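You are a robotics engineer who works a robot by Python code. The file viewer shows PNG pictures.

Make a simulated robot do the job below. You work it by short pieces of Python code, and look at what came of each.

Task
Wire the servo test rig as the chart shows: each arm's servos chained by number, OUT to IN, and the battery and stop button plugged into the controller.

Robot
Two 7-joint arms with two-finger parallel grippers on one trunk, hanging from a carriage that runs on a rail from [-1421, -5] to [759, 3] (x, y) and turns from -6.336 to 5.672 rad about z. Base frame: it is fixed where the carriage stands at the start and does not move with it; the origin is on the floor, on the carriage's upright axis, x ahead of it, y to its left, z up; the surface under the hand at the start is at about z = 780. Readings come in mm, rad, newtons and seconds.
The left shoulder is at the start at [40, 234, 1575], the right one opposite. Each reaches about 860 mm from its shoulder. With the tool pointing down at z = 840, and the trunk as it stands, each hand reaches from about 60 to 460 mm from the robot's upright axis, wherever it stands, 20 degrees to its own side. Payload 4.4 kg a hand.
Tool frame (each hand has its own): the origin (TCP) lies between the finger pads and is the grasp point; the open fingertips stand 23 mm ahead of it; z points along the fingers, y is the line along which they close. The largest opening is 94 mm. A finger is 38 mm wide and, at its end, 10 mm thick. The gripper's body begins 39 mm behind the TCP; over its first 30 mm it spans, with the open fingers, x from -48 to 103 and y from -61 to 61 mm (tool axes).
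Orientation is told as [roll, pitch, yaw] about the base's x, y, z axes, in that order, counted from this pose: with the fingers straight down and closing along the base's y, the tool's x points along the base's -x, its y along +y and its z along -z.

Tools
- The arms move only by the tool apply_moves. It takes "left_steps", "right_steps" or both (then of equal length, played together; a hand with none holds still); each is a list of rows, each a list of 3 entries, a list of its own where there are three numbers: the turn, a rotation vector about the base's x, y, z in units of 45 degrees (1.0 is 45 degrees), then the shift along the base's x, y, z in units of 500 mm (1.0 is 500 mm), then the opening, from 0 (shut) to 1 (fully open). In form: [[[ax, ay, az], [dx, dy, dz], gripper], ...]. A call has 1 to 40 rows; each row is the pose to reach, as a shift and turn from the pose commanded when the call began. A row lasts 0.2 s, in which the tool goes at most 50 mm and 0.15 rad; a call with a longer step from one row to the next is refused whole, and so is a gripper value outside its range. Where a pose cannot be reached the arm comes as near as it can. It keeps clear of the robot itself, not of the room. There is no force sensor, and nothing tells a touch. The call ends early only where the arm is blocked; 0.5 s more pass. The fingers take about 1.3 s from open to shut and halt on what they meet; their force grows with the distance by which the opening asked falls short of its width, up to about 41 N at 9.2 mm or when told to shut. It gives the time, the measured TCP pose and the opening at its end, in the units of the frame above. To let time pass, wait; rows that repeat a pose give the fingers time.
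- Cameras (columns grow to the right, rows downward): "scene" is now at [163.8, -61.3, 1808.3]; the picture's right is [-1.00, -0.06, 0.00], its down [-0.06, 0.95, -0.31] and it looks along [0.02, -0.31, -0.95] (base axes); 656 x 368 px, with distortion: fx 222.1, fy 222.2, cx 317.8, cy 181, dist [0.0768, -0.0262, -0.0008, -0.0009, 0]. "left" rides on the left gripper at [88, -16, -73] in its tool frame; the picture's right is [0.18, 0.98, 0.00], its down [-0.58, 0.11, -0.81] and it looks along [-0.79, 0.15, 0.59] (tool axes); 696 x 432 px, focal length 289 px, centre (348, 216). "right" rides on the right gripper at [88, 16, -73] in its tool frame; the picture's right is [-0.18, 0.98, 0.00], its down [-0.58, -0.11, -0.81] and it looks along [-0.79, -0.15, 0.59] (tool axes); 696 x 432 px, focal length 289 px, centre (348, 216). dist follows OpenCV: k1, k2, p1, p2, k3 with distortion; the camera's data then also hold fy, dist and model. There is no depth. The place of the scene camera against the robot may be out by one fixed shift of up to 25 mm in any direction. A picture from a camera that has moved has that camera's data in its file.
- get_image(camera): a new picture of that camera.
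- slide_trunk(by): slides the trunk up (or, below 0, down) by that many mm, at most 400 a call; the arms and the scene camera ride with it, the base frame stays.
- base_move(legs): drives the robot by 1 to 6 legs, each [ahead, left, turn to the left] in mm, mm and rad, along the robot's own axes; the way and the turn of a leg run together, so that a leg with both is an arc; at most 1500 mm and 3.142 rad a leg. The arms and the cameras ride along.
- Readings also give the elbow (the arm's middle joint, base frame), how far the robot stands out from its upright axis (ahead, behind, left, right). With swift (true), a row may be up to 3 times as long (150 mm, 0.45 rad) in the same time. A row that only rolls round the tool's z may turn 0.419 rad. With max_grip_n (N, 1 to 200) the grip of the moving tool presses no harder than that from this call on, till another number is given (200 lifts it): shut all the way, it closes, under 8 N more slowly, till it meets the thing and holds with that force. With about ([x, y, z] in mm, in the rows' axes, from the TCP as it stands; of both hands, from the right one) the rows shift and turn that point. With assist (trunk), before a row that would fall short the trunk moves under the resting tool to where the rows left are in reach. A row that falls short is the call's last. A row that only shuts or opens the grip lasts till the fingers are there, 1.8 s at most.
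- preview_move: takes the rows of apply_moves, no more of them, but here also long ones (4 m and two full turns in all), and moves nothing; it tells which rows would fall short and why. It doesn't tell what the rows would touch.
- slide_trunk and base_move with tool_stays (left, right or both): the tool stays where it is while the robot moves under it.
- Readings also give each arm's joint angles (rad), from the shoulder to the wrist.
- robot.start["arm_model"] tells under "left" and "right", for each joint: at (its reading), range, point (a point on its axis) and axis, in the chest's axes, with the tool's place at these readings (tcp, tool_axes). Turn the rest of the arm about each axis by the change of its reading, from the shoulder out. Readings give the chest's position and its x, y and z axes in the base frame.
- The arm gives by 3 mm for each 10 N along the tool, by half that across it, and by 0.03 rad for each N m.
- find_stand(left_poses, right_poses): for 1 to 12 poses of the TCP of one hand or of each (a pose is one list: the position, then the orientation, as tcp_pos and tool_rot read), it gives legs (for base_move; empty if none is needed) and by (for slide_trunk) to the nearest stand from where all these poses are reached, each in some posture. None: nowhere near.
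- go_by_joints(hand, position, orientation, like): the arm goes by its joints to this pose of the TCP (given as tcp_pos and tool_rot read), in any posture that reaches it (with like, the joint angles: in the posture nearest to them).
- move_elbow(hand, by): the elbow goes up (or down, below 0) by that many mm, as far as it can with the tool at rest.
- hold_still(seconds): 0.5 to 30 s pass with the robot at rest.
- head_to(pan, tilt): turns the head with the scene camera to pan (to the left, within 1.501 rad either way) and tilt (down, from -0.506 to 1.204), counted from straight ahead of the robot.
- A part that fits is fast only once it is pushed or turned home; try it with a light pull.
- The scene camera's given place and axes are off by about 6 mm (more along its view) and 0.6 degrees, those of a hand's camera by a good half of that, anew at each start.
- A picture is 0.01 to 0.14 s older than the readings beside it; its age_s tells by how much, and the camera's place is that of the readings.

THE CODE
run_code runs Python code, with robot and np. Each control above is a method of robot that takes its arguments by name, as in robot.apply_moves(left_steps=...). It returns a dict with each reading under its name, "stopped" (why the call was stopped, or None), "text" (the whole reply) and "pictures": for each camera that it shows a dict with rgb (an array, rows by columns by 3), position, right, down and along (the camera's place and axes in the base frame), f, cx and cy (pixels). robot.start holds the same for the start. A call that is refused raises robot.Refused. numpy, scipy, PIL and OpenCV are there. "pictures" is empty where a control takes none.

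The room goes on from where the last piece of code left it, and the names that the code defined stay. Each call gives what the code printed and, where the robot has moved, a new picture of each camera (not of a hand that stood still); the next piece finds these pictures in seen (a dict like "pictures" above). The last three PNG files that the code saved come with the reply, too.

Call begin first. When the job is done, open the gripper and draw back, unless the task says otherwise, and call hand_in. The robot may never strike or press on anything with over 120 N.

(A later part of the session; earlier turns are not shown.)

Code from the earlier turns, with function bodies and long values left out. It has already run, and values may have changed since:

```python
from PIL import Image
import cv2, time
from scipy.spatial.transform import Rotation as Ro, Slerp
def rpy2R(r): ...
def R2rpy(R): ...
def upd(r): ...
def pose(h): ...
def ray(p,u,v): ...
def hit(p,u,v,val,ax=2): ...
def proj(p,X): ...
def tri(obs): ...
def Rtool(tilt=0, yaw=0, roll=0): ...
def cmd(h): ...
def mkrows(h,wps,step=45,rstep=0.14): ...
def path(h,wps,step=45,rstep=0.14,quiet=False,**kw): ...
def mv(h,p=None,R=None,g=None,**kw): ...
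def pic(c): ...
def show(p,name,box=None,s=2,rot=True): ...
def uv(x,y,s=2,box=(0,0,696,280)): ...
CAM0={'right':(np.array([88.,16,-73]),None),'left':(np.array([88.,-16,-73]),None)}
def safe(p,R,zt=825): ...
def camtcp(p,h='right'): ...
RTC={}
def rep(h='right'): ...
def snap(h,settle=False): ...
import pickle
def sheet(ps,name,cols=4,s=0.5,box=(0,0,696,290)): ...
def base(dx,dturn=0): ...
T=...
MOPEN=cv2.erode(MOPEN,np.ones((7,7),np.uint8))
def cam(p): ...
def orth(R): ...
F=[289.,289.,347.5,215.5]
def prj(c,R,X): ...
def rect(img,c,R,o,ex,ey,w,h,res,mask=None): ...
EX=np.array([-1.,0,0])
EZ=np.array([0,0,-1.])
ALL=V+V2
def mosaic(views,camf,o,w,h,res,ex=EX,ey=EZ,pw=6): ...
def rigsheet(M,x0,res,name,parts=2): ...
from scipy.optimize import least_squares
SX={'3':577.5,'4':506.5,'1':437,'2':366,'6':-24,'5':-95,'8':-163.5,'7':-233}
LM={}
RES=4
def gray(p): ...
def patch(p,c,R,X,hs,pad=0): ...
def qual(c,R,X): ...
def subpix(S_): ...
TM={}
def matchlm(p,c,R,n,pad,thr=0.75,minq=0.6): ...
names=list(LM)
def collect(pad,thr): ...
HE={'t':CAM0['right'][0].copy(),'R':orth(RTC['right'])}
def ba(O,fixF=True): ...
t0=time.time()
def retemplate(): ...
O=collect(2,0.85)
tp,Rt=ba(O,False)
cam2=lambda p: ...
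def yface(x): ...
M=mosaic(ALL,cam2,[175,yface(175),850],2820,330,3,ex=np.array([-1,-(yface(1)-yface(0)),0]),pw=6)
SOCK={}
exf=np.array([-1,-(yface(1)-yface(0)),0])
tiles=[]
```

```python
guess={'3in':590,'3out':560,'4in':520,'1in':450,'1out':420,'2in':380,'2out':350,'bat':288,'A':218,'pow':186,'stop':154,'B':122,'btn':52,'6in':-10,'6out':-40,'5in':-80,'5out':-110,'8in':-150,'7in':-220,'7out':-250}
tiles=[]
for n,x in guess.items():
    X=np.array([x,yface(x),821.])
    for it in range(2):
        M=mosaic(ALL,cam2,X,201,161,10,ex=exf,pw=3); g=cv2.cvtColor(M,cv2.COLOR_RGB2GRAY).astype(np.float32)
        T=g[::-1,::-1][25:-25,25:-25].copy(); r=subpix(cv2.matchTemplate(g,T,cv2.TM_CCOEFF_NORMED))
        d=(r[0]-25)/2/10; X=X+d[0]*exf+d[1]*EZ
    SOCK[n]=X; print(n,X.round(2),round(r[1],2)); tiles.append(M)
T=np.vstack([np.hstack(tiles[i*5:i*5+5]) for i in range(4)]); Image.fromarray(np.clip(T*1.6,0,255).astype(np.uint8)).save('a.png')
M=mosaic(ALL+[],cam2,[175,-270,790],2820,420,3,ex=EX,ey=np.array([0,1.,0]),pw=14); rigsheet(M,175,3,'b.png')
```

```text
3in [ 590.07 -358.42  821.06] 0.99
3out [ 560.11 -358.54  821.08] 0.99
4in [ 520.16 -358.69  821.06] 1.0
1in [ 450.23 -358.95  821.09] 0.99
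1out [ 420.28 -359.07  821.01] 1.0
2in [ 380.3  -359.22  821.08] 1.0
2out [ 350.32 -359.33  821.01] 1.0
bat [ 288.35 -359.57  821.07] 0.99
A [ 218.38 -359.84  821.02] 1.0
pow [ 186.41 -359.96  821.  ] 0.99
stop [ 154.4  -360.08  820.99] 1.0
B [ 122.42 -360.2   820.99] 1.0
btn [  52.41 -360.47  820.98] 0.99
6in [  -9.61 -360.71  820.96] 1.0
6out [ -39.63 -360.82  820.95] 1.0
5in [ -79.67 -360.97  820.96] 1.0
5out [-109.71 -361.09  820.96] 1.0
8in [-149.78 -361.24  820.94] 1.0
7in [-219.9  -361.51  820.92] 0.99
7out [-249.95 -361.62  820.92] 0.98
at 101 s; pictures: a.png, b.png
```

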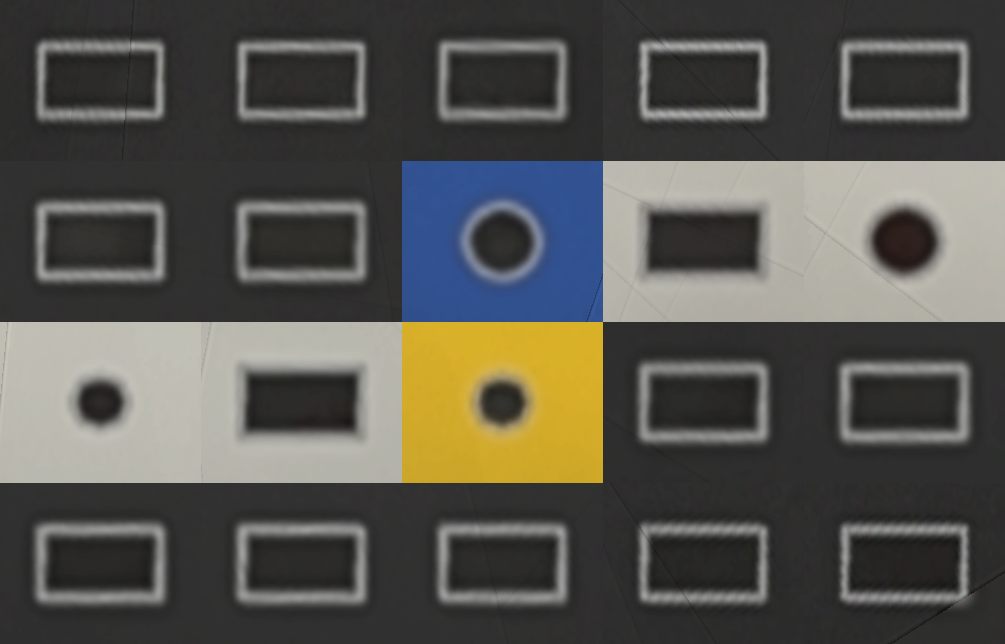

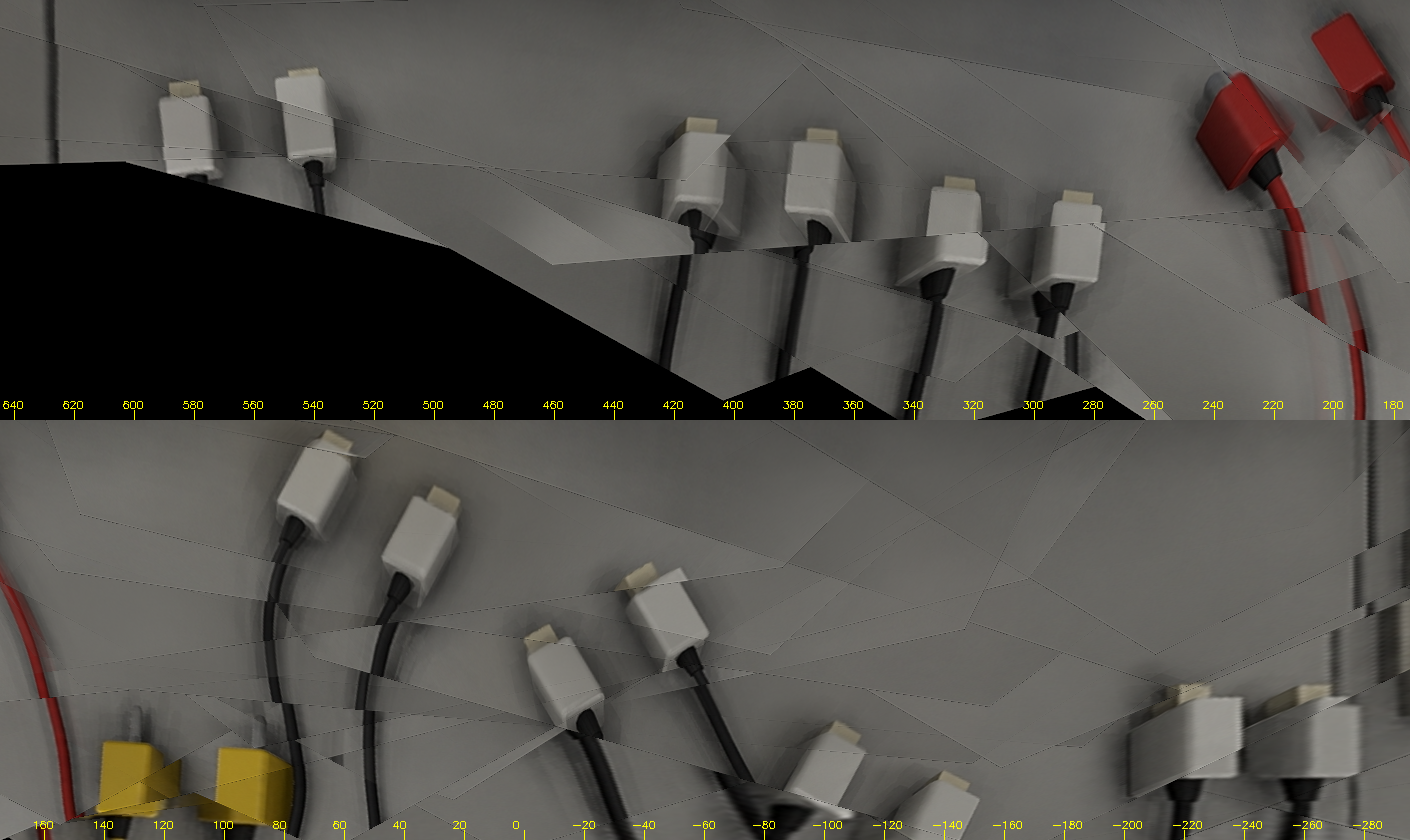

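```python
pickle.dump((SOCK,LM,TM,HE,F),open('cal.pkl','wb'))
BIAS=np.array([-0.3,-1.1,0.2]);BIAS2=np.array([0.4,1.1,-0.3])
def prior(p):
    h=p['h']; c,R=cam(p); R=orth(R); Rt=R@orth(RTC[h]).T; tp2=c-Rt@CAM0[h][0]
    return (p['tp']+BIAS+tp2+BIAS2)/2, orth(Rt+p['tR'])
def locate(p,pad=4,verbose=False,thr=0.8):
    tm,Rm=prior(p); R=Rm@HE['R']; c=tm+Rm@HE['t']
    for it,pd in enumerate((pad,1.5)):
        ob=[(LM[n][0],r[0]) for n in names for r in [matchlm(p,c,R,n,pd,thr,0.5)] if r]
        if len(ob)<2: break
        X=np.array([o[0] for o in ob]);q=np.array([o[1] for o in ob])
        def f(x):
            Rt=Ro.from_rotvec(x[3:]/200).as_matrix()@Rm; t=tm+x[:3]
            e=(prj(t+Rt@HE['t'],Rt@HE['R'],X)-q)/0.07; e=e/(1+(e**2).sum(1,keepdims=True)/6)**0.45
            return np.concatenate([e.ravel(),x[:3]/0.6,x[3:]/200/0.0007])
        s0=least_squares(lambda x:np.concatenate([((prj(tm+x+Rm@HE['t'],Rm@HE['R'],X)-q)/0.3).ravel(),x/0.6]),np.zeros(3),loss='soft_l1')
        s=least_squares(f,np.r_[s0.x,0,0,0]); Rt=Ro.from_rotvec(s.x[3:]/200).as_matrix()@Rm; t=tm+s.x[:3]
        R=Rt@HE['R']; c=t+Rt@HE['t']
    p['c'],p['R']=c,R; p['TR']=R@HE['R'].T; p['T']=c-p['TR']@HE['t']; p['nlm']=len(ob)
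    if len(ob)>=2:
        p['res']=np.median(np.linalg.norm(prj(c,R,X)-q,axis=1)); p['sd']=np.sqrt(np.diag(np.linalg.inv(s.jac.T@s.jac)))[:3]
    else: p['res']=-1;p['sd']=np.ones(3)*0.5
    if verbose: print('  loc',p['T'].round(2),'n',len(ob),'res',round(p['res'],3),'sd',p['sd'].round(2),'vs prior',(p['T']-tm).round(2))
    return p
SV=[]
mv('right',[520,-260,960],Rtool(0))
for x,y in [(520,-230),(520,-150),(400,-130),(400,-210),(280,-230),(280,-130),(160,-150),(160,-230)]:
    rows,_=mkrows('right',[([x,y,950],Rtool(-25))])
    pv=robot.preview_move(right_steps=rows)
    if 'short' in pv['text']: print('skip',pv['text']); continue
    mv('right',[x,y,950],Rtool(-25)); SV.append(locate(snap('right',True),verbose=True))
sheet(SV,'a.png',cols=2,s=1)
```

```text
right t 102.6 at [ 517.6 -259.9  960.4] err [-2.4  0.1  0.4] rerr [0.1 0.2 0.2] w 93.7
right t 103.9 at [ 516.3 -228.3  948.9] err [-3.7  1.7 -1.1] rerr [ 0.   0.1 -0.1] w 93.7
  loc [ 516.83 -229.69  949.61] n 0 res -1 sd [0.5 0.5 0.5] vs prior [-0.  0.  0.]
right t 105.3 at [ 516.8 -150.4  952.5] err [-3.2 -0.4  2.5] rerr [-0.1  0.1 -0.1] w 93.7
  loc [ 516.48 -151.26  952.87] n 0 res -1 sd [0.5 0.5 0.5] vs prior [0. 0. 0.]
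right t 107.0 at [ 395.5 -128.2  952.8] err [-4.5  1.8  2.8] rerr [-0.1  0.  -0.2] w 93.7
  loc [ 395.28 -128.68  952.66] n 0 res -1 sd [0.5 0.5 0.5] vs prior [-0.  0.  0.]
right t 108.4 at [ 397.6 -209.2  949.1] err [-2.4  0.8 -0.9] rerr [ 0.2  0.1 -0.2] w 93.7
  loc [ 397.94 -210.22  949.57] n 0 res -1 sd [0.5 0.5 0.5] vs prior [-0.  0.  0.]
right t 110.3 at [ 279.  -230.9  948.8] err [-1.  -0.9 -1.2] rerr [-0.1  0.1 -0.2] w 93.7
  loc [ 279.09 -231.55  949.8 ] n 4 res 0.029 sd [0.16 0.11 0.11] vs prior [0.23 0.56 0.68]
right t 112.1 at [ 279.6 -129.4  952.3] err [-0.4  0.6  2.3] rerr [-0.1  0.1 -0.2] w 93.7
  loc [ 278.85 -130.77  952.28] n 0 res -1 sd [0.5 0.5 0.5] vs prior [-0.  0.  0.]
right t 113.6 at [ 160.4 -148.7  952.1] err [0.4 1.3 2.1] rerr [-0.  -0.1 -0.2] w 93.7
  loc [ 160.42 -149.83  952.48] n 0 res -1 sd [0.5 0.5 0.5] vs prior [-0.  0.  0.]
right t 115.0 at [ 159.7 -228.7  952.6] err [-0.3  1.3  2.6] rerr [-0.   0.  -0.2] w 93.7
  loc [ 159.26 -229.85  952.83] n 7 res 0.018 sd [0.11 0.1  0.12] vs prior [-0.04  0.23  0.56]
at 116 s; pictures: scene, right, a.png
```

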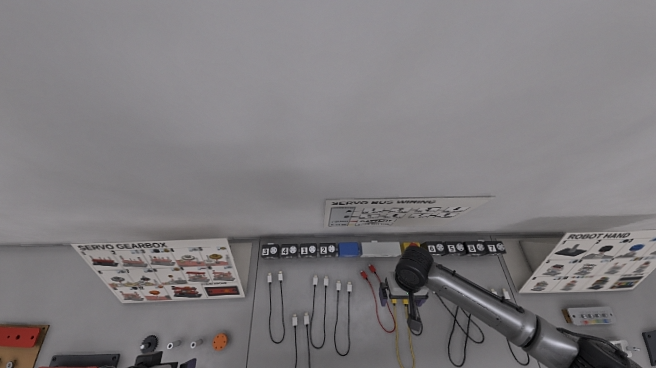

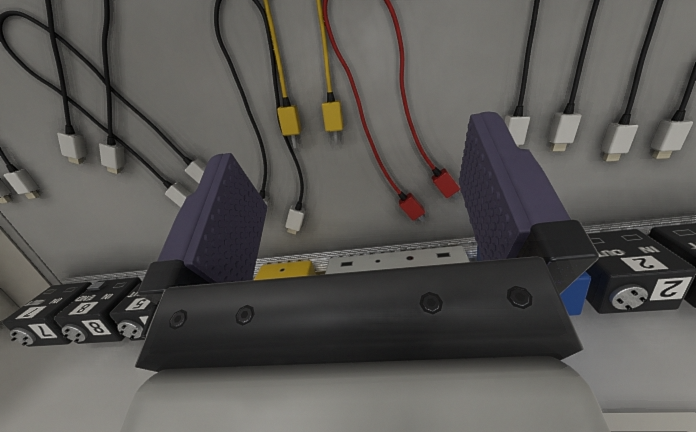

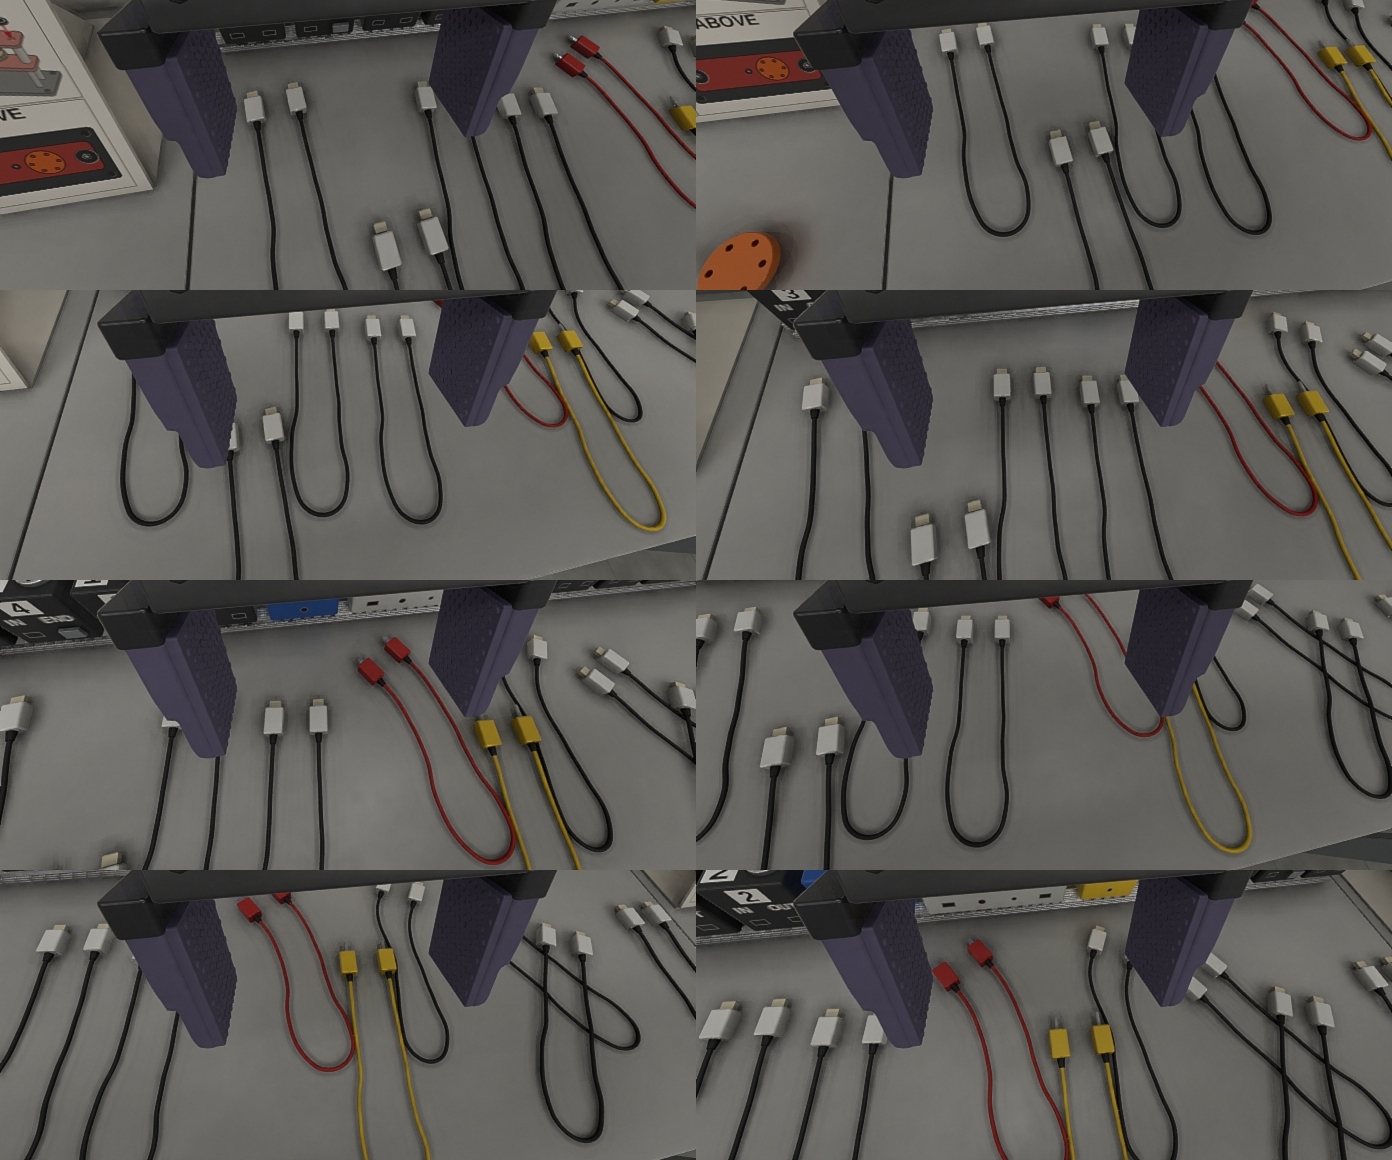

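```python
from scipy.ndimage import map_coordinates, gaussian_filter
DIM={'w':dict(W=16.,L=26.,H=12.,r=1.3,w=10.,l=8.,h=5.,rnd=False),
     'r':dict(W=16.,L=26.,H=12.,r=1.3,w=5.5,l=9.,h=5.5,rnd=True),
     'y':dict(W=16.,L=26.,H=12.,r=1.3,w=3.5,l=14.,h=3.5,rnd=True)}
def boxedges(lo,hi,r,cl,ds,tag):
    out=[]
    for a in range(3):
        b,c_=[(1,2),(0,2),(0,1)][a]
        for sb in(-1,1):
            for sc in(-1,1):
                e=np.zeros(3); e[b]=(hi[b]-r) if sb>0 else (lo[b]+r); e[c_]=(hi[c_]-r) if sc>0 else lo[c_]+r
                vb=(cl[b]-(hi[b] if sb>0 else lo[b]))*sb>0; vc=(cl[c_]-(hi[c_] if sc>0 else lo[c_]))*sc>0
                if not(vb or vc): continue
                out.append((tag,a,b,c_,sb,sc,vb and vc))
    return out
def edgepts(D,cl,spec):
    # returns points, tangents, outward hint for fixed spec list
    Pn=[];Tn=[];Nn=[]
    for (tag,a,b,c_,sb,sc,inner),ts in spec:
        if tag=='cyl':
            v=np.array([cl[0],0,cl[2]]);v/=np.linalg.norm(v); n=np.array([v[2],0,-v[0]])*sb
            for t in ts: Pn.append(n*D['w']/2+[0,-D['l']*t,0]);Tn.append([0,1,0]);Nn.append(n)
            continue
        if tag=='cap':
            for t in ts:
                n=np.array([np.sin(t),0,np.cos(t)]); Pn.append(n*D['w']/2+[0,-D['l'],0]);Tn.append([n[2],0,-n[0]]);Nn.append(n)
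            continue
        if tag=='b': lo,hi,r=np.array([-D['W']/2,0,-D['H']/2]),np.array([D['W']/2,D['L'],D['H']/2]),D['r']
        else: lo,hi,r=np.array([-D['w']/2,-D['l'],-D['h']/2]),np.array([D['w']/2,0,D['h']/2]),0.2
        e=np.zeros(3); e[b]=(hi[b]-r) if sb>0 else (lo[b]+r); e[c_]=(hi[c_]-r) if sc>0 else lo[c_]+r
        n=np.zeros(3); n[b]=sb;n[c_]=sc; T=np.eye(3)[a]
        if not inner:
            m=np.cross(T,cl-e); n=m*np.sign(m@n)
        n/=np.linalg.norm(n)
        for t in ts:
            q=e+n*r; q[a]=lo[a]+(hi[a]-lo[a])*t; Pn.append(q);Tn.append(T);Nn.append(n)
    return np.array(Pn,float),np.array(Tn,float),np.array(Nn,float)
def raybox(o,P,lo,hi):
    d=P-o; d=np.where(np.abs(d)<1e-9,1e-9,d); t1=(lo-o)/d;t2=(hi-o)/d
    tn=np.minimum(t1,t2).max(1);tf=np.maximum(t1,t2).min(1); return (tn<tf)&(tn<1)&(tf>0)
def mkspec(D,cl,ds=1.0,inner=True):
    spec=[]
    lo,hi=np.array([-D['W']/2,0,-D['H']/2]),np.array([D['W']/2,D['L'],D['H']/2])
    for e in boxedges(lo,hi,D['r'],cl,ds,'b'):
        if e[6] and not inner: continue
        ln=(hi-lo)[e[1]]; spec.append((e,np.arange(2.0,ln-1.9,ds)/ln))
    if D['rnd']:
        for s_ in(-1,1): spec.append((('cyl',0,0,0,s_,0,False),np.arange(0.5,D['l']-0.7,ds/2)/D['l']))
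        a0=np.arctan2(cl[0],cl[2]); spec.append((('cap',0,0,0,0,0,False),a0+np.linspace(-0.9,0.9,5)))
    else:
        lo2,hi2=np.array([-D['w']/2,-D['l'],-D['h']/2]),np.array([D['w']/2,0,D['h']/2])
        for e in boxedges(lo2,hi2,0.2,cl,ds,'t'):
            if e[1]!=1 and ((e[2]==1 and e[4]>0) or (e[3]==1 and e[5]>0)): continue
            ln=(hi2-lo2)[e[1]]; spec.append((e,np.arange(0.8,ln-0.7,ds/2)/ln))
    Pn,Tn,Nn=edgepts(D,cl,spec)
    tag=np.concatenate([[e[0]]*len(t) for e,t in spec]); inn=np.concatenate([[e[6]]*len(t) for e,t in spec]).astype(bool)
    vis=np.ones(len(Pn),bool)
    vis&=~((tag!='b')&raybox(cl,Pn,lo-0.6,hi+0.6))
    vis&=~raybox(cl,Pn,np.array([-3.6,D['L']+0.3,-3.6]),np.array([3.6,D['L']+30,3.6]))
    return spec,vis,tag,inn
def fimg(p):
    if 'f32' not in p: p['f32']=gaussian_filter(p['rgb'].astype(np.float32),(0.5,0.5,0))
    return p['f32']
def samp(p,q):
    q=q.astype(np.float32); sh=q.shape[:-1]; q=q.reshape(sh[0],-1,2)
    return np.stack([map_coordinates(p.setdefault('sp%d'%k,None) if p.get('sp%d'%k) is not None else spl(p,k),[q[...,1],q[...,0]],order=3,prefilter=False,mode='nearest') for k in range(3)],-1)
from scipy.ndimage import spline_filter
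def spl(p,k):
    p['sp%d'%k]=spline_filter(fimg(p)[...,k],3,mode='nearest').astype(np.float32); return p['sp%d'%k]
def search(p,c,R,Xw,Tw,rng_,mask=None):
    q=prj(c,R,Xw); t=prj(c,R,Xw+0.1*Tw)-q; t/=np.linalg.norm(t,axis=1,keepdims=True); n=np.stack([-t[:,1],t[:,0]],1)
    s=np.arange(-rng_-0.5,rng_+0.51,0.25)
    Q=q[:,None]+s[None,:,None]*n[:,None]
    I=(samp(p,Q)+samp(p,Q+0.7*t[:,None])+samp(p,Q-0.7*t[:,None]))/3
    g=np.linalg.norm(I[:,2:]-I[:,:-2],axis=-1)*2/np.sqrt(3); s=s[1:-1]
    pk=(g[:,1:-1]>g[:,:-2])&(g[:,1:-1]>=g[:,2:]); sc=np.where(pk,g[:,1:-1]*np.exp(-0.5*(s[1:-1]/rng_)**2),0)
    k=sc.argmax(1)+1; ii=np.arange(len(k)); a,b,d=g[ii,k-1],g[ii,k],g[ii,k+1]
    off=s[k]+0.25*0.5*(a-d)/np.minimum(a-2*b+d,-1e-6)
    ok=(sc.max(1)>2.5)&(q[:,0]>4)&(q[:,0]<691)&(q[:,1]>4)&(q[:,1]<427)
    m=p.get('mask',MOPEN) if mask is None else mask
    ok&=m[np.clip(q[:,1].round().astype(int),0,431),np.clip(q[:,0].round().astype(int),0,695)]>0
    return q+off[:,None]*n,n,ok,b
def fitplug(views,kind,posef,x0,psig,rngs=(4,2.5,1.5,1.2),dimf=None,camf=cam2,inner=True):
    x=np.array(x0,float); x0=x.copy(); psig=np.array(psig,float)
    Df=(lambda x:DIM[kind]) if dimf is None else dimf
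    for rg in rngs:
        o,Rp=posef(x); data=[]
        for p in views:
            c,R=camf(p); cl=Rp.T@(c-o); spec,vis,tag,inn=mkspec(Df(x),cl,inner=inner)
            Pn,Tn,_=edgepts(Df(x),cl,spec); Xw=o+Pn@Rp.T
            if (((Xw-c)@R)[:,2]).min()<20: continue
            qm,n,ok,gs=search(p,c,R,Xw,Tn@Rp.T,rg); ok&=vis
            if ok.sum()<8: continue
            wt=np.where(inn&(tag=='b'),0.4,1)*np.minimum(gs/12,1)**0.7
            data.append((p,c,R,spec,qm[ok],n[ok],ok,wt[ok]))
        if not data: return None
        def res(x):
            o,Rp=posef(x); E=[]
            for p,c,R,spec,qm,n,ok,wt in data:
                Pn=edgepts(Df(x),Rp.T@(c-o),spec)[0][ok]; E.append(((prj(c,R,o+Pn@Rp.T)-qm)*n).sum(1))
            return np.concatenate(E)
        W=np.concatenate([d[7] for d in data]); sg=max(0.25,rg/5)
        for it in range(2):
            e=res(x); J=np.stack([(res(x+np.eye(len(x))[k]*1e-3)-e)/1e-3 for k in range(len(x))],1); dx=np.zeros(len(x))
            for k in range(8):
                w=W**2/(1+((e+J@dx)/sg)**2)**1.5/0.5**2
                A=J.T@(w[:,None]*J)+np.diag(1/psig**2); dx=-np.linalg.solve(A,J.T@(w*e)+(x-x0)/psig**2)
            x=x+dx
    e=res(x)
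    return dict(x=x,pose=posef(x),n=len(e),med=np.median(np.abs(e)),inl=(np.abs(e)<0.5).mean(),sd=np.sqrt(np.diag(np.linalg.inv(A))),data=data,D=Df(x))
def overlay(p,c,R,o,Rp,D,half=45,s=7,extra=None,gain=1.3):
    cl=Rp.T@(c-o); spec,vis,tag,inn=mkspec(D,cl); Pn=edgepts(D,cl,spec)[0]
    q=prj(c,R,o+Pn[vis]@Rp.T); m=prj(c,R,o+Rp@[0,6,0])
    A=np.array([[-s,0,s*(m[0]+half)],[0,-s,s*(m[1]+half)]],float)
    im=cv2.warpAffine(np.clip(p['rgb']*gain,0,255).astype(np.uint8),A,(int(2*half*s),int(2*half*s)),flags=cv2.INTER_CUBIC)
    for u in q@A[:,:2].T+A[:,2]: cv2.circle(im,tuple(np.round(u).astype(int).tolist()),1,(0,255,0),-1)
    if extra is not None:
        for u in prj(c,R,extra)@A[:,:2].T+A[:,2]: cv2.circle(im,tuple(np.round(u).astype(int).tolist()),1,(255,0,255),-1)
    return im
def grid(ims,name,cols=4):
    h,w=ims[0].shape[:2]; M=np.zeros((h*((len(ims)+cols-1)//cols),w*min(cols,len(ims)),3),np.uint8)
    for i,im in enumerate(ims): M[(i//cols)*h:(i//cols+1)*h,(i%cols)*w:(i%cols+1)*w]=im
    Image.fromarray(M).save(name)
def Rz(d): return Ro.from_euler('z',d,degrees=True).as_matrix()
def pose6(x): return np.array(x[:3]),Rz(x[3])@Ro.from_euler('xy',x[4:6],degrees=True).as_matrix()
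def visible(p,X,mg=15):
    if (X-p['c'])@p['R'][:,2]<30: return False
    q=prj(p['c'],p['R'],X); m=p.get('mask',MOPEN)
    return mg<q[0]<696-mg and mg<q[1]<300 and m[int(q[1])-mg:int(q[1])+mg,int(q[0])-mg:int(q[0])+mg].min()>0
o=np.array([324.5,-276,784.]); vs=[p for p in ALL+SV if visible(p,o+[0,10,0]) and np.linalg.norm(p['c']-o)<260]
print(len(vs))
grid([overlay(p,p['c'],p['R'],o,Rz(-5),DIM['w'],half=42,s=4) for p in vs[:12]],'a.png')
```

```text
2
at 116 s; pictures: a.png
```

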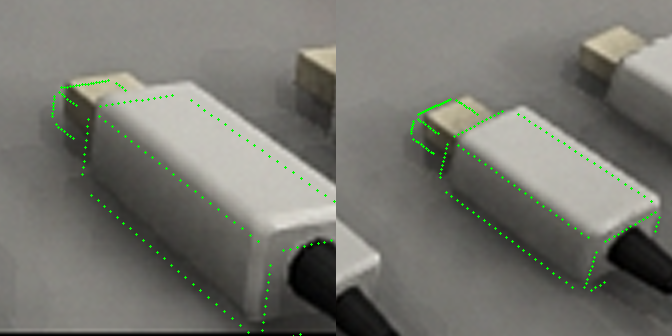

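```python
def dimf(kind):
    def g(x):
        D=dict(DIM[kind]); D.update(W=x[6],L=x[7],H=x[8],w=x[9],l=x[10],h=x[11] if not D['rnd'] else x[9],r=x[12]); return D
    return g
def fitdims(o,yaw,kind,name,dmax=260,rngs=(5,3,2,1.5,1.2,1.0),src=None):
    o=np.array(o,float); vs=[p for p in (src or ALL+SV) if visible(p,o+Rz(yaw)@[0,10,0],10) and np.linalg.norm(p['c']-o)<dmax]
    D=DIM[kind]; x0=[*o,yaw,0,0,D['W'],D['L'],D['H'],D['w'],D['l'],D['h'],D['r']]
    r=fitplug(vs,kind,pose6,x0[:6],[5,5,5,10,1,1],rngs=rngs[:3])
    x0[:6]=r['x']
    r=fitplug(vs,kind,pose6,x0,[5,5,5,10,3,3]+[2]*6+[0.5],rngs=rngs[1:],dimf=dimf(kind))
    print(len(vs),r['x'].round(2),r['n'],round(r['med'],3),round(r['inl'],2))
    if name: grid([overlay(p,p['c'],p['R'],*r['pose'],r['D'],half=35,s=5) for p in vs[:8]],name)
    return r
t0=time.time()
r1=fitdims([64,-329,786],-24,'w','a.png')
r2=fitdims([29,-311,786],-24,'w',None)
r3=fitdims([-42,-285,786],27,'w','b.png')
print(time.time()-t0)
```

```text
15 [  64.74 -328.48  787.27  -28.33   -0.55   -0.21   15.9    24.16   12.48   10.21    7.42    4.63    1.54] 2026 0.157 0.8
17 [  29.51 -309.53  787.24  -28.21   -0.21    0.07   15.96   24.19   12.16   10.25    7.66    4.49    1.41] 2334 0.151 0.83
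12 [ -41.82 -284.29  787.12   30.54    0.38    0.34   15.71   24.01   12.07   10.12    7.64    4.68    1.17] 1488 0.154 0.82
17.543768882751465
at 116 s; pictures: a.png, b.png
```

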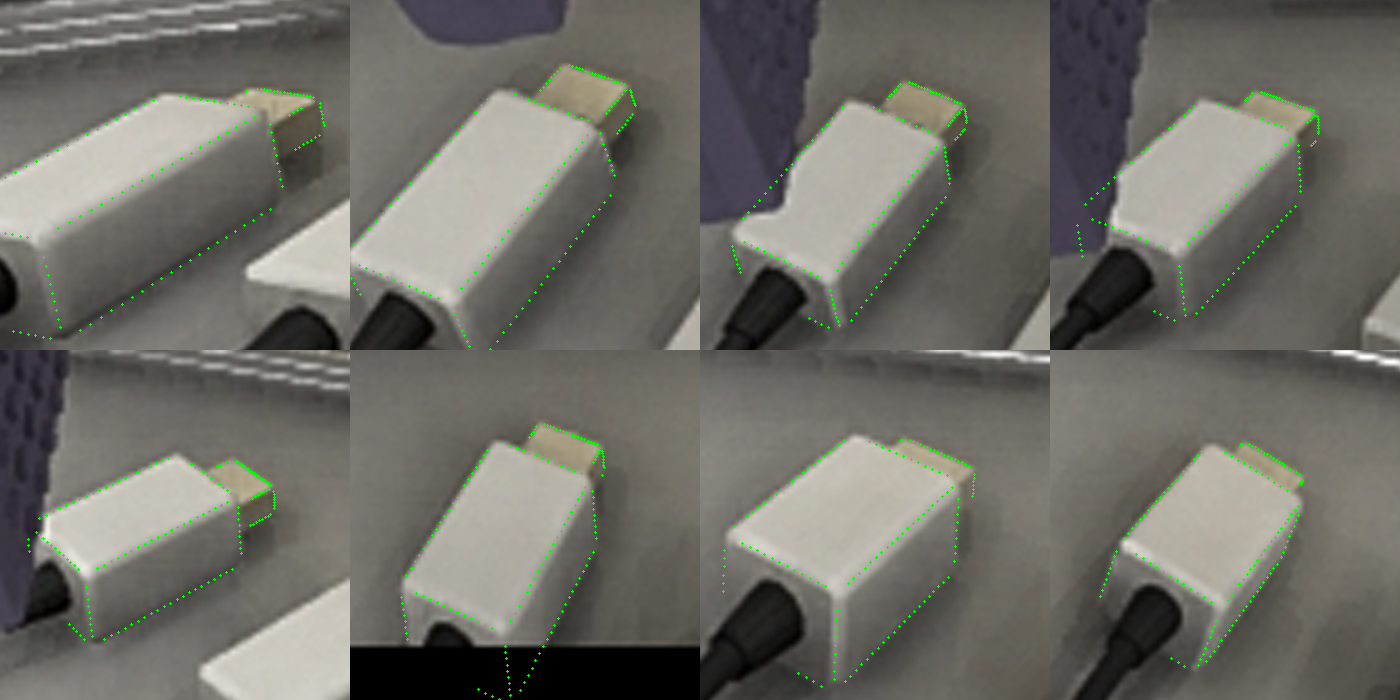

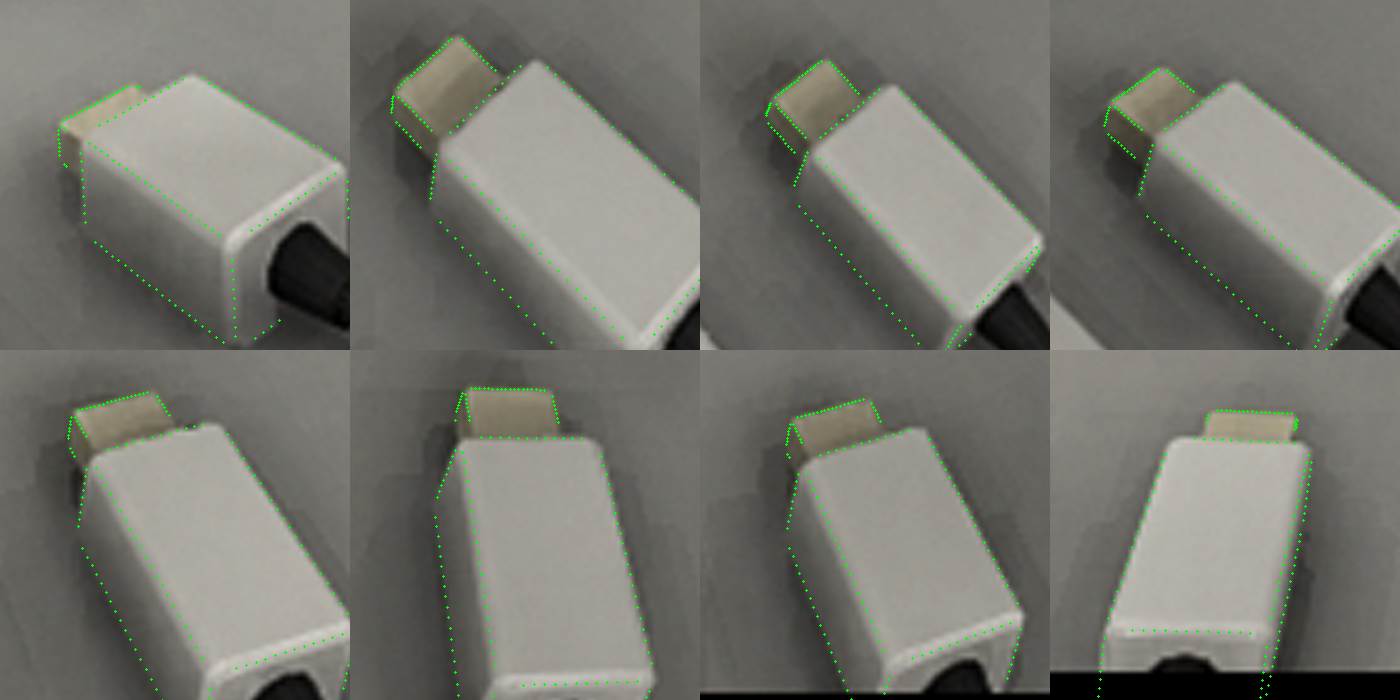

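```python
DIM['w'].update(W=16.,L=24.1,H=12.1,r=1.4,w=10.2,l=7.6,h=4.6)
DIM['r'].update(L=24.1,r=1.4);DIM['y'].update(L=24.1,r=1.4)
r1=fitdims([236,-312,787],30,'r','a.png',dmax=280)
r2=fitdims([201,-332,787],30,'r',None,dmax=280)
r3=fitdims([129,-232,787],0,'y','b.png',dmax=300)
r4=fitdims([93,-230,787],0,'y',None,dmax=300)
ims=[]
for z in (868,872,876,880):
    ims.append(mosaic(ALL,cam2,[0,-385,z],700,210,3.,ex=EX,ey=np.array([0,1.,0]),pw=2))
grid(ims,'c.png',2)
```

```text
7 [ 234.78 -309.66  787.1    32.      0.06    1.22   15.34   23.89   12.12    5.35    8.94    5.5     1.08] 889 0.12 0.89
10 [ 200.95 -330.91  787.22   32.17   -0.41   -0.12   15.66   24.01   12.32    5.59    8.62    5.5     1.45] 1103 0.155 0.86
3 [ 131.38 -232.01  787.85   -3.45   -2.39    0.69   15.02   23.82   13.4     2.41   13.8     3.5     1.45] 402 0.289 0.68
2 [  91.45 -229.46  787.58   -3.76   -2.18    2.43   15.87   24.1    12.41    2.76   13.12    3.5     1.33] 271 0.132 0.89
at 116 s; pictures: a.png, b.png, c.png
```

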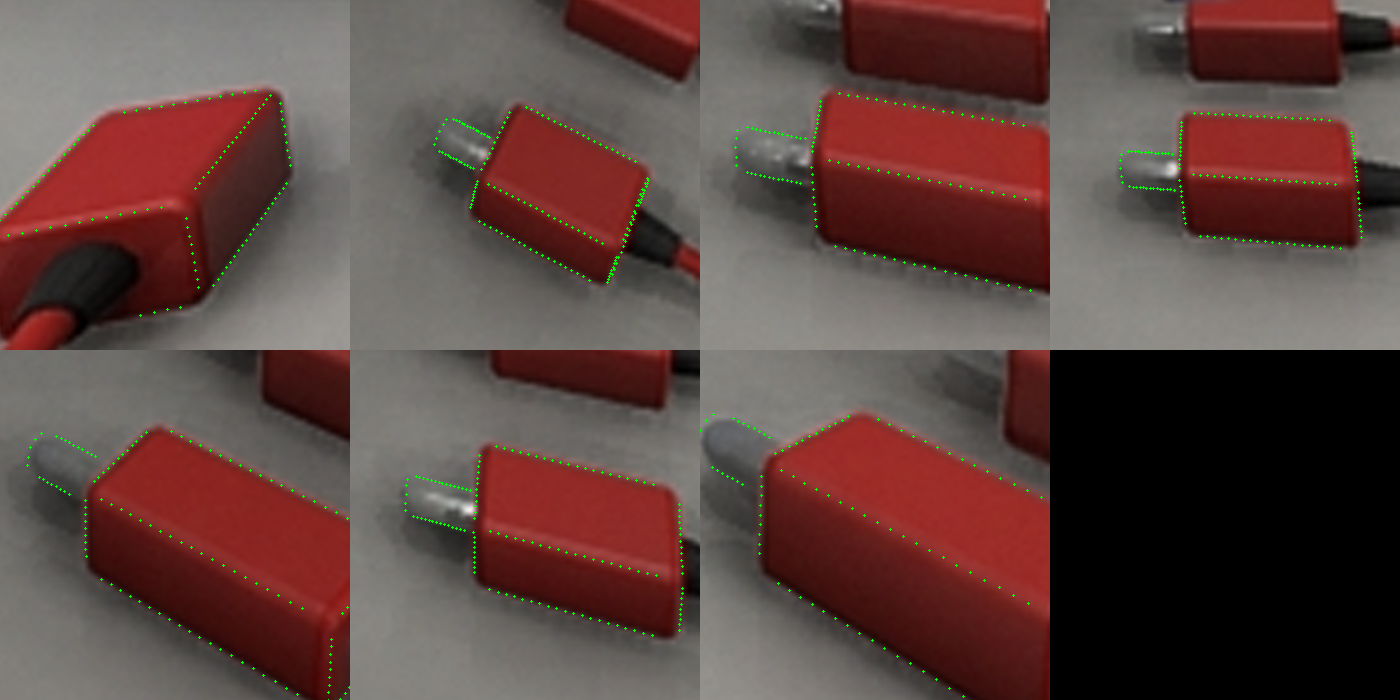

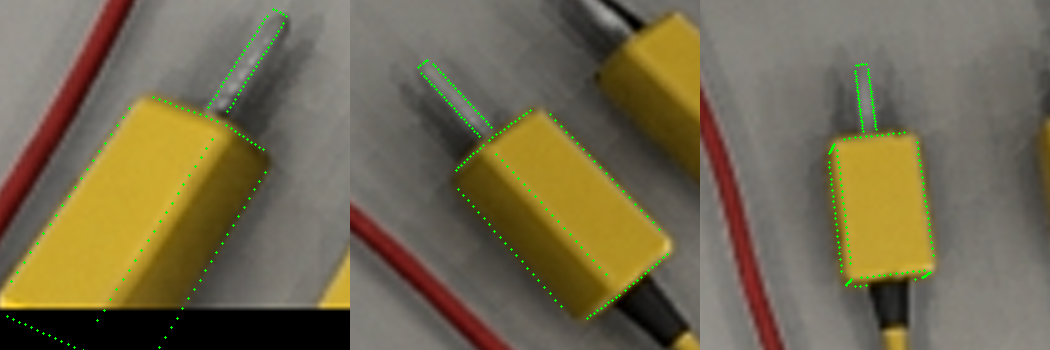

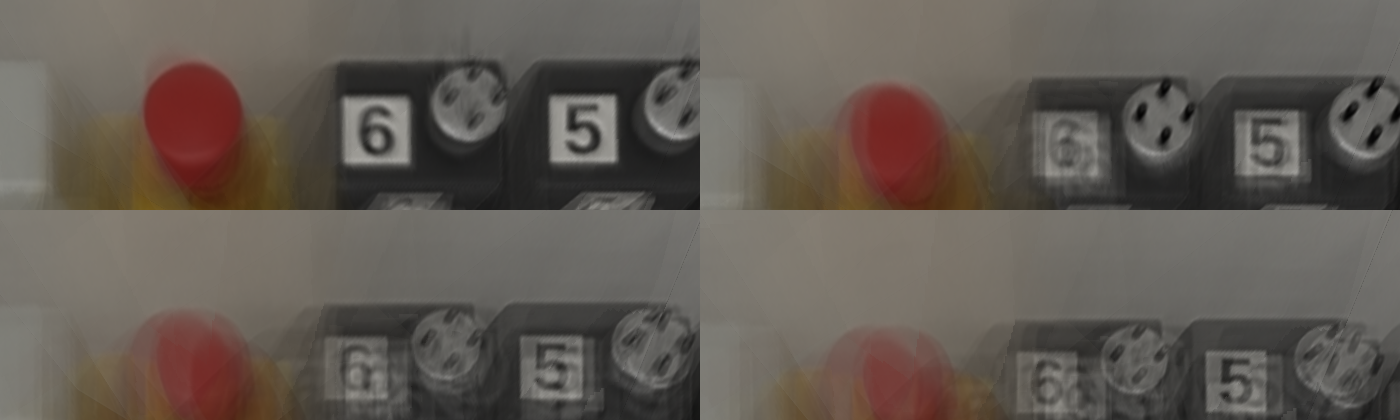

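```python
DIM['r'].update(W=15.8,L=24.0,H=12.1,r=1.4,w=5.5,l=8.8,h=5.5); DIM['y'].update(W=15.8,L=24.0,H=12.1,r=1.4,w=3.3,l=13.8,h=3.3)
mv('right',[300,-250,900],Rtool(0))
base(240,0.005)
mv('right',[560,-290,860],Rtool(0))
po=locate(snap('right',True),verbose=True)
mv('right',None,None,16/94)
mv('right',[560,-322,845])
pc=snap('right',True)
def fingerboxes(w):
    B=[]
    for s in(-1,1):
        for (x0,x1,y0,y1,z0,z1) in [(-19,19,0,10,5,23),(-19,19,0,15,-32,8),(-22,24,-2,20,-40,-30)]:
            B.append(np.array([[x,s*(w/2+y),z] for x in(x0,x1) for y in(y0,y1) for z in(z0,z1)]))
    return B
ims=[]
for p in (po,pc):
    im=cv2.resize(np.clip(p['rgb'][:300]*1.6,0,255).astype(np.uint8),None,fx=2,fy=2,interpolation=cv2.INTER_CUBIC)
    for b in fingerboxes(p['w']):
        q=prj(HE['t'],HE['R'],b)*2+0.5
        cv2.polylines(im,[cv2.convexHull(q.round().astype(np.int32))],True,(0,255,0),1)
    ims.append(im[::-1,::-1])
grid(ims,'a.png',1); print(po['w'],pc['w'])
```

```text
right t 116.9 at [ 297.8 -251.2  898.1] err [-2.2 -1.2 -1.9] rerr [ 0.1 -0.  -0.2] w 93.7
base [646.9, 3.4, -1.573] [536.3, -248.8, 897.8] [982.7, -91.1, 1057.4] 118.9
right t 119.9 at [ 558.1 -291.5  860.7] err [-1.9 -1.5  0.7] rerr [ 0.1  0.2 -0.1] w 93.7
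  loc [ 558.16 -291.87  860.83] n 14 res 0.027 sd [0.03 0.07 0.06] vs prior [-0.31  0.68 -0.03]
right t 122.0 at [ 558.2 -291.4  860.7] err [-1.8 -1.4  0.7] rerr [ 0.1  0.1 -0.1] w 15.9
right t 122.7 at [ 560.1 -322.   843.1] err [ 0.1  0.  -1.9] rerr [ 0.2  0.1 -0.1] w 15.9
93.7 15.9
at 123 s; pictures: scene, right, left, a.png
```

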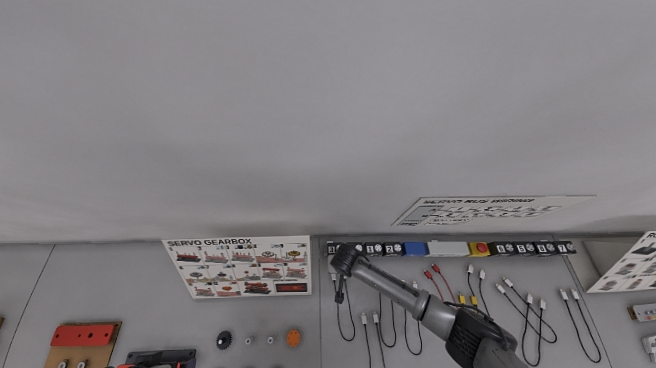

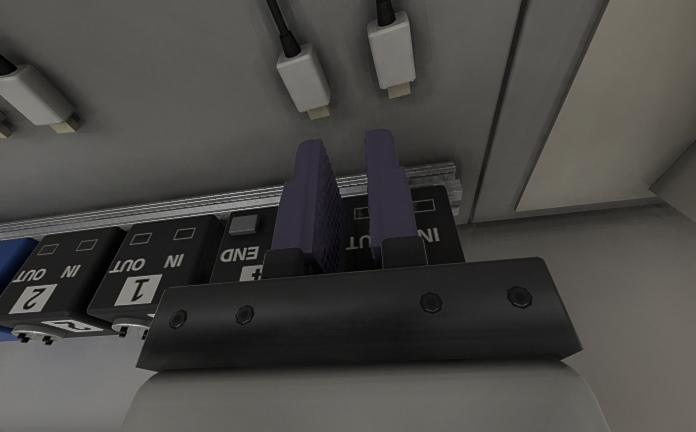

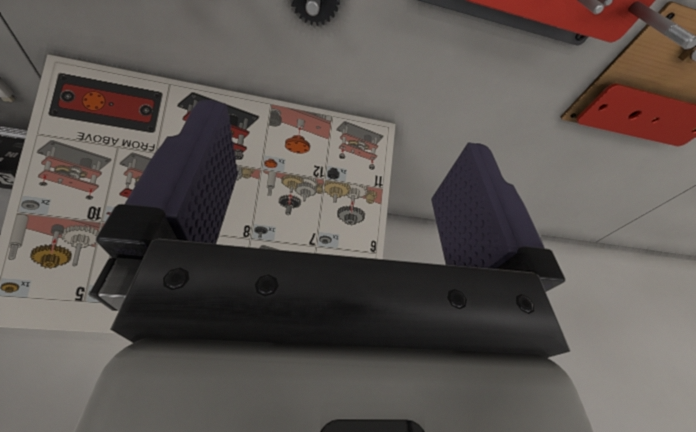

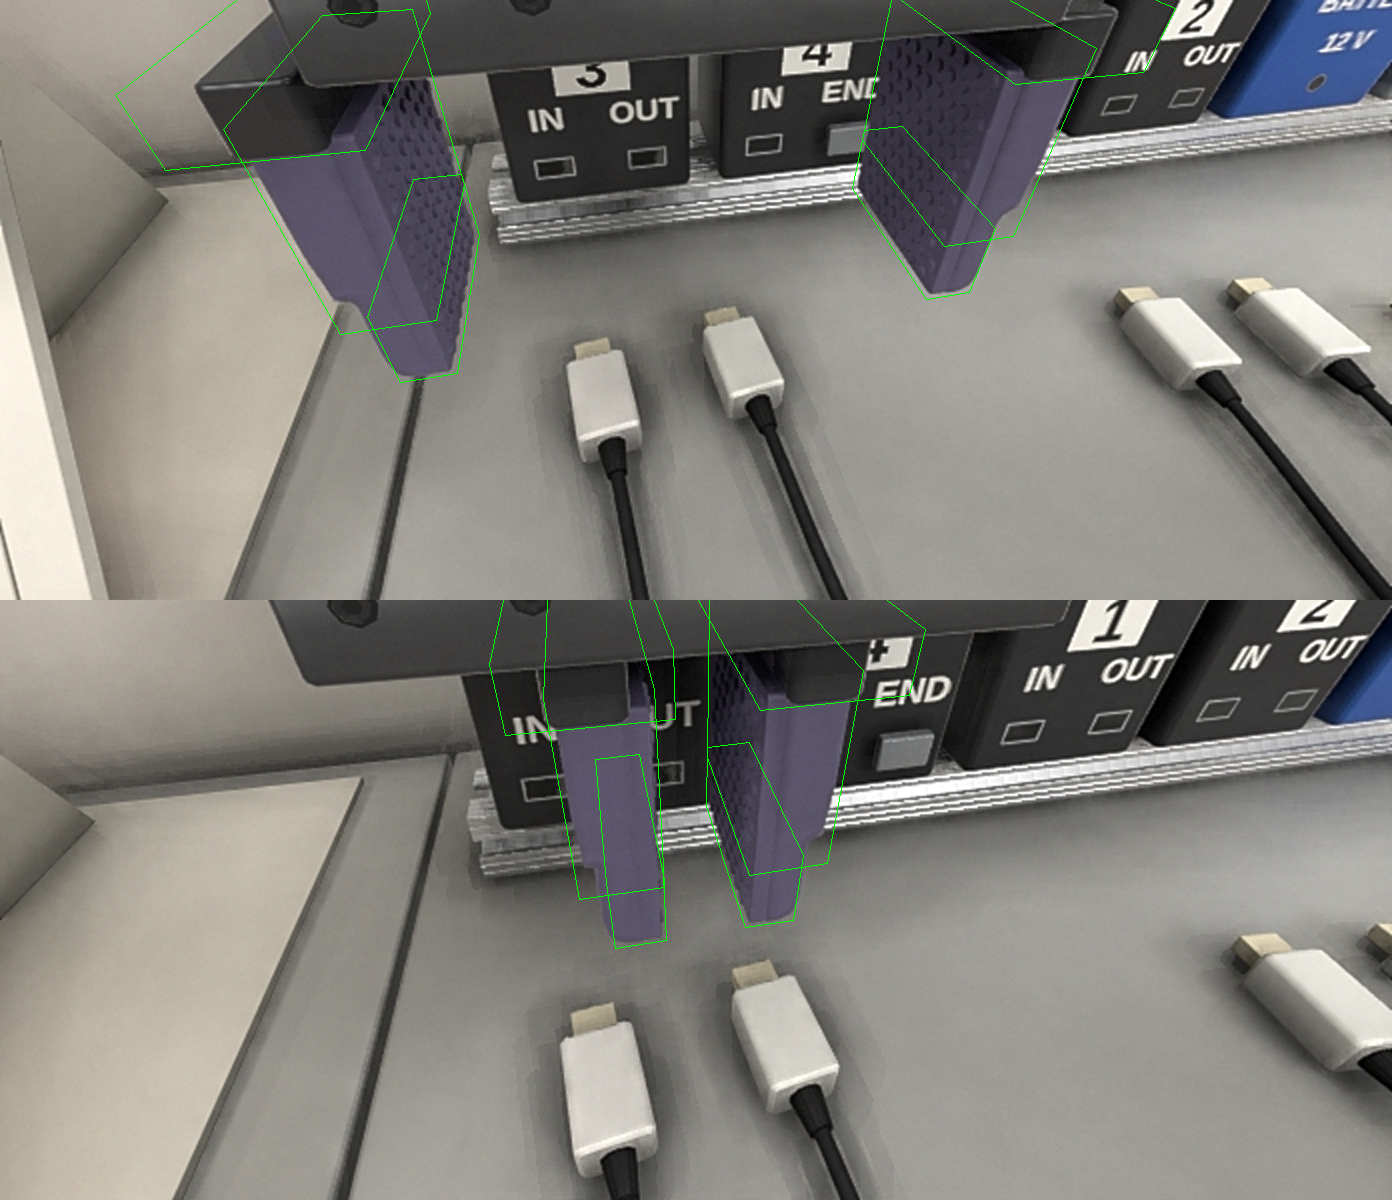

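```python
def fingerboxes(w):
    B=[]
    for s in(-1,1):
        for (x0,x1,y0,y1,z0,z1) in [(-18.8,18.8,0.1,10,0,22.8),(-18.8,18.8,0.1,14.5,-32,2),(-21,23,2,15,-40,-30)]:
            B.append(np.array([[x,s*(w/2+y),z] for x in(x0,x1) for y in(y0,y1) for z in(z0,z1)]))
    return B
_MK={}
def gmask(w,er=3):
    k=(round(w),er)
    if k not in _MK:
        m=np.ones((432,696),np.uint8)
        cv2.fillPoly(m,[np.array([(120,432),(134,366),(163,286),(543,256),(585,349),(610,432)])],0)
        for b in fingerboxes(k[0]): cv2.fillConvexPoly(m,cv2.convexHull(prj(HE['t'],HE['R'],b).round().astype(np.int32)),0)
        _MK[k]=cv2.erode(m,np.ones((er,er),np.uint8))
    return _MK[k]
def look(settle=True,verbose=False):
    p=snap('right',settle); p['mask']=gmask(p['w']); return locate(p,verbose=verbose)
p=look(verbose=True); last=p['T']
for d in ([0,0,1],[0,0,1],[0,0,-0.5],[0,0,-0.5],[0,0,-1],[1,0,0],[0.5,0,0],[-0.5,0,0],[-1,0,0],[0,-1,0],[0,-2,0],[0,-3,0],[0,-3,0],[0,0,0],[0,9,0]):
    mv('right',cmd('right')[0]+d,quiet=True); p=look(False); p2=look(True)
    print(d,'step',(p['T']-last).round(2),'settle',(p2['T']-p['T']).round(2),'vs cmd',(p2['T']-cmd('right')[0]).round(2),np.degrees(Ro.from_matrix(p2['TR']@cmd('right')[1].T).as_rotvec()).round(2),p['nlm'],p['sd'].round(2)); last=p2['T']
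```

```text
loc [ 558.5  -323.65  844.54] n 8 res 0.034 sd [0.11 0.16 0.12] vs prior [-0.23 -0.26 -0.14]
[0, 0, 1] step [1.02 0.2  1.02] settle [ 0.05 -0.15  0.05] vs cmd [-0.44 -1.6  -0.39] [ 0.11  0.   -0.01] 10 [0.09 0.14 0.1 ]
[0, 0, 1] step [-1.31 -0.23  0.82] settle [0.18 0.24 0.  ] vs cmd [-1.56 -1.59 -0.57] [ 0.08  0.04 -0.02] 9 [0.1  0.15 0.11]
[0, 0, -0.5] step [ 0.05 -0.    0.02] settle [ 0.07 -0.03  0.02] vs cmd [-1.44 -1.63 -0.03] [ 0.08  0.03 -0.02] 9 [0.1  0.15 0.11]
[0, 0, -0.5] step [ 0.01 -0.    0.01] settle [-0.02  0.01 -0.01] vs cmd [-1.46 -1.62  0.46] [ 0.08  0.03 -0.02] 9 [0.1  0.15 0.11]
[0, 0, -1] step [ 1.23  0.03 -1.01] settle [-0.16 -0.1   0.05] vs cmd [-0.39 -1.69  0.5 ] [ 0.08  0.01 -0.02] 10 [0.1  0.14 0.1 ]
[1, 0, 0] step [1.19 0.31 0.08] settle [-0.05 -0.1   0.04] vs cmd [-0.26 -1.48  0.62] [ 0.07 -0.    0.02] 10 [0.09 0.14 0.1 ]
[0.5, 0, 0] step [-0.   -0.01 -0.  ] settle [-0.04  0.04 -0.01] vs cmd [-0.8  -1.45  0.61] [ 0.07 -0.    0.02] 10 [0.09 0.14 0.09]
[-0.5, 0, 0] step [-0.01  0.01 -0.  ] settle [-0.   -0.01  0.01] vs cmd [-0.31 -1.45  0.61] [ 0.07 -0.    0.02] 10 [0.09 0.14 0.09]
[-1, 0, 0] step [-1.24 -0.21 -0.2 ] settle [0.13 0.15 0.06] vs cmd [-0.42 -1.52  0.47] [0.08 0.02 0.  ] 10 [0.09 0.14 0.1 ]
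[0, -1, 0] step [ 0.13 -0.8   0.11] settle [ 0.04 -0.06  0.04] vs cmd [-0.25 -1.38  0.63] [ 0.08 -0.02  0.03] 10 [0.09 0.14 0.09]
[0, -2, 0] step [-1.37 -2.39 -0.17] settle [ 0.26  0.13 -0.02] vs cmd [-1.36 -1.64  0.43] [ 0.05  0.01 -0.02] 9 [0.1  0.15 0.1 ]
[0, -3, 0] step [ 0.09 -3.36  0.02] settle [0.01 0.34 0.  ] vs cmd [-1.26 -1.66  0.45] [ 0.06  0.01 -0.01] 9 [0.08 0.13 0.09]
[0, -3, 0] step [ 0.04 -3.29  0.13] settle [ 0.05  0.35 -0.05] vs cmd [-1.17 -1.6   0.54] [ 0.08 -0.    0.02] 9 [0.08 0.12 0.08]
[0, 0, 0] step [-0.    0.05 -0.02] settle [-0.04  0.04 -0.02] vs cmd [-1.21 -1.51  0.5 ] [ 0.08 -0.    0.02] 9 [0.08 0.12 0.08]
[0, 9, 0] step [0.77 9.27 0.1 ] settle [ 0.16  0.25 -0.16] vs cmd [-0.29 -1.    0.44] [ 0.07  0.02 -0.01] 10 [0.09 0.14 0.1 ]
at 138 s; pictures: scene
```

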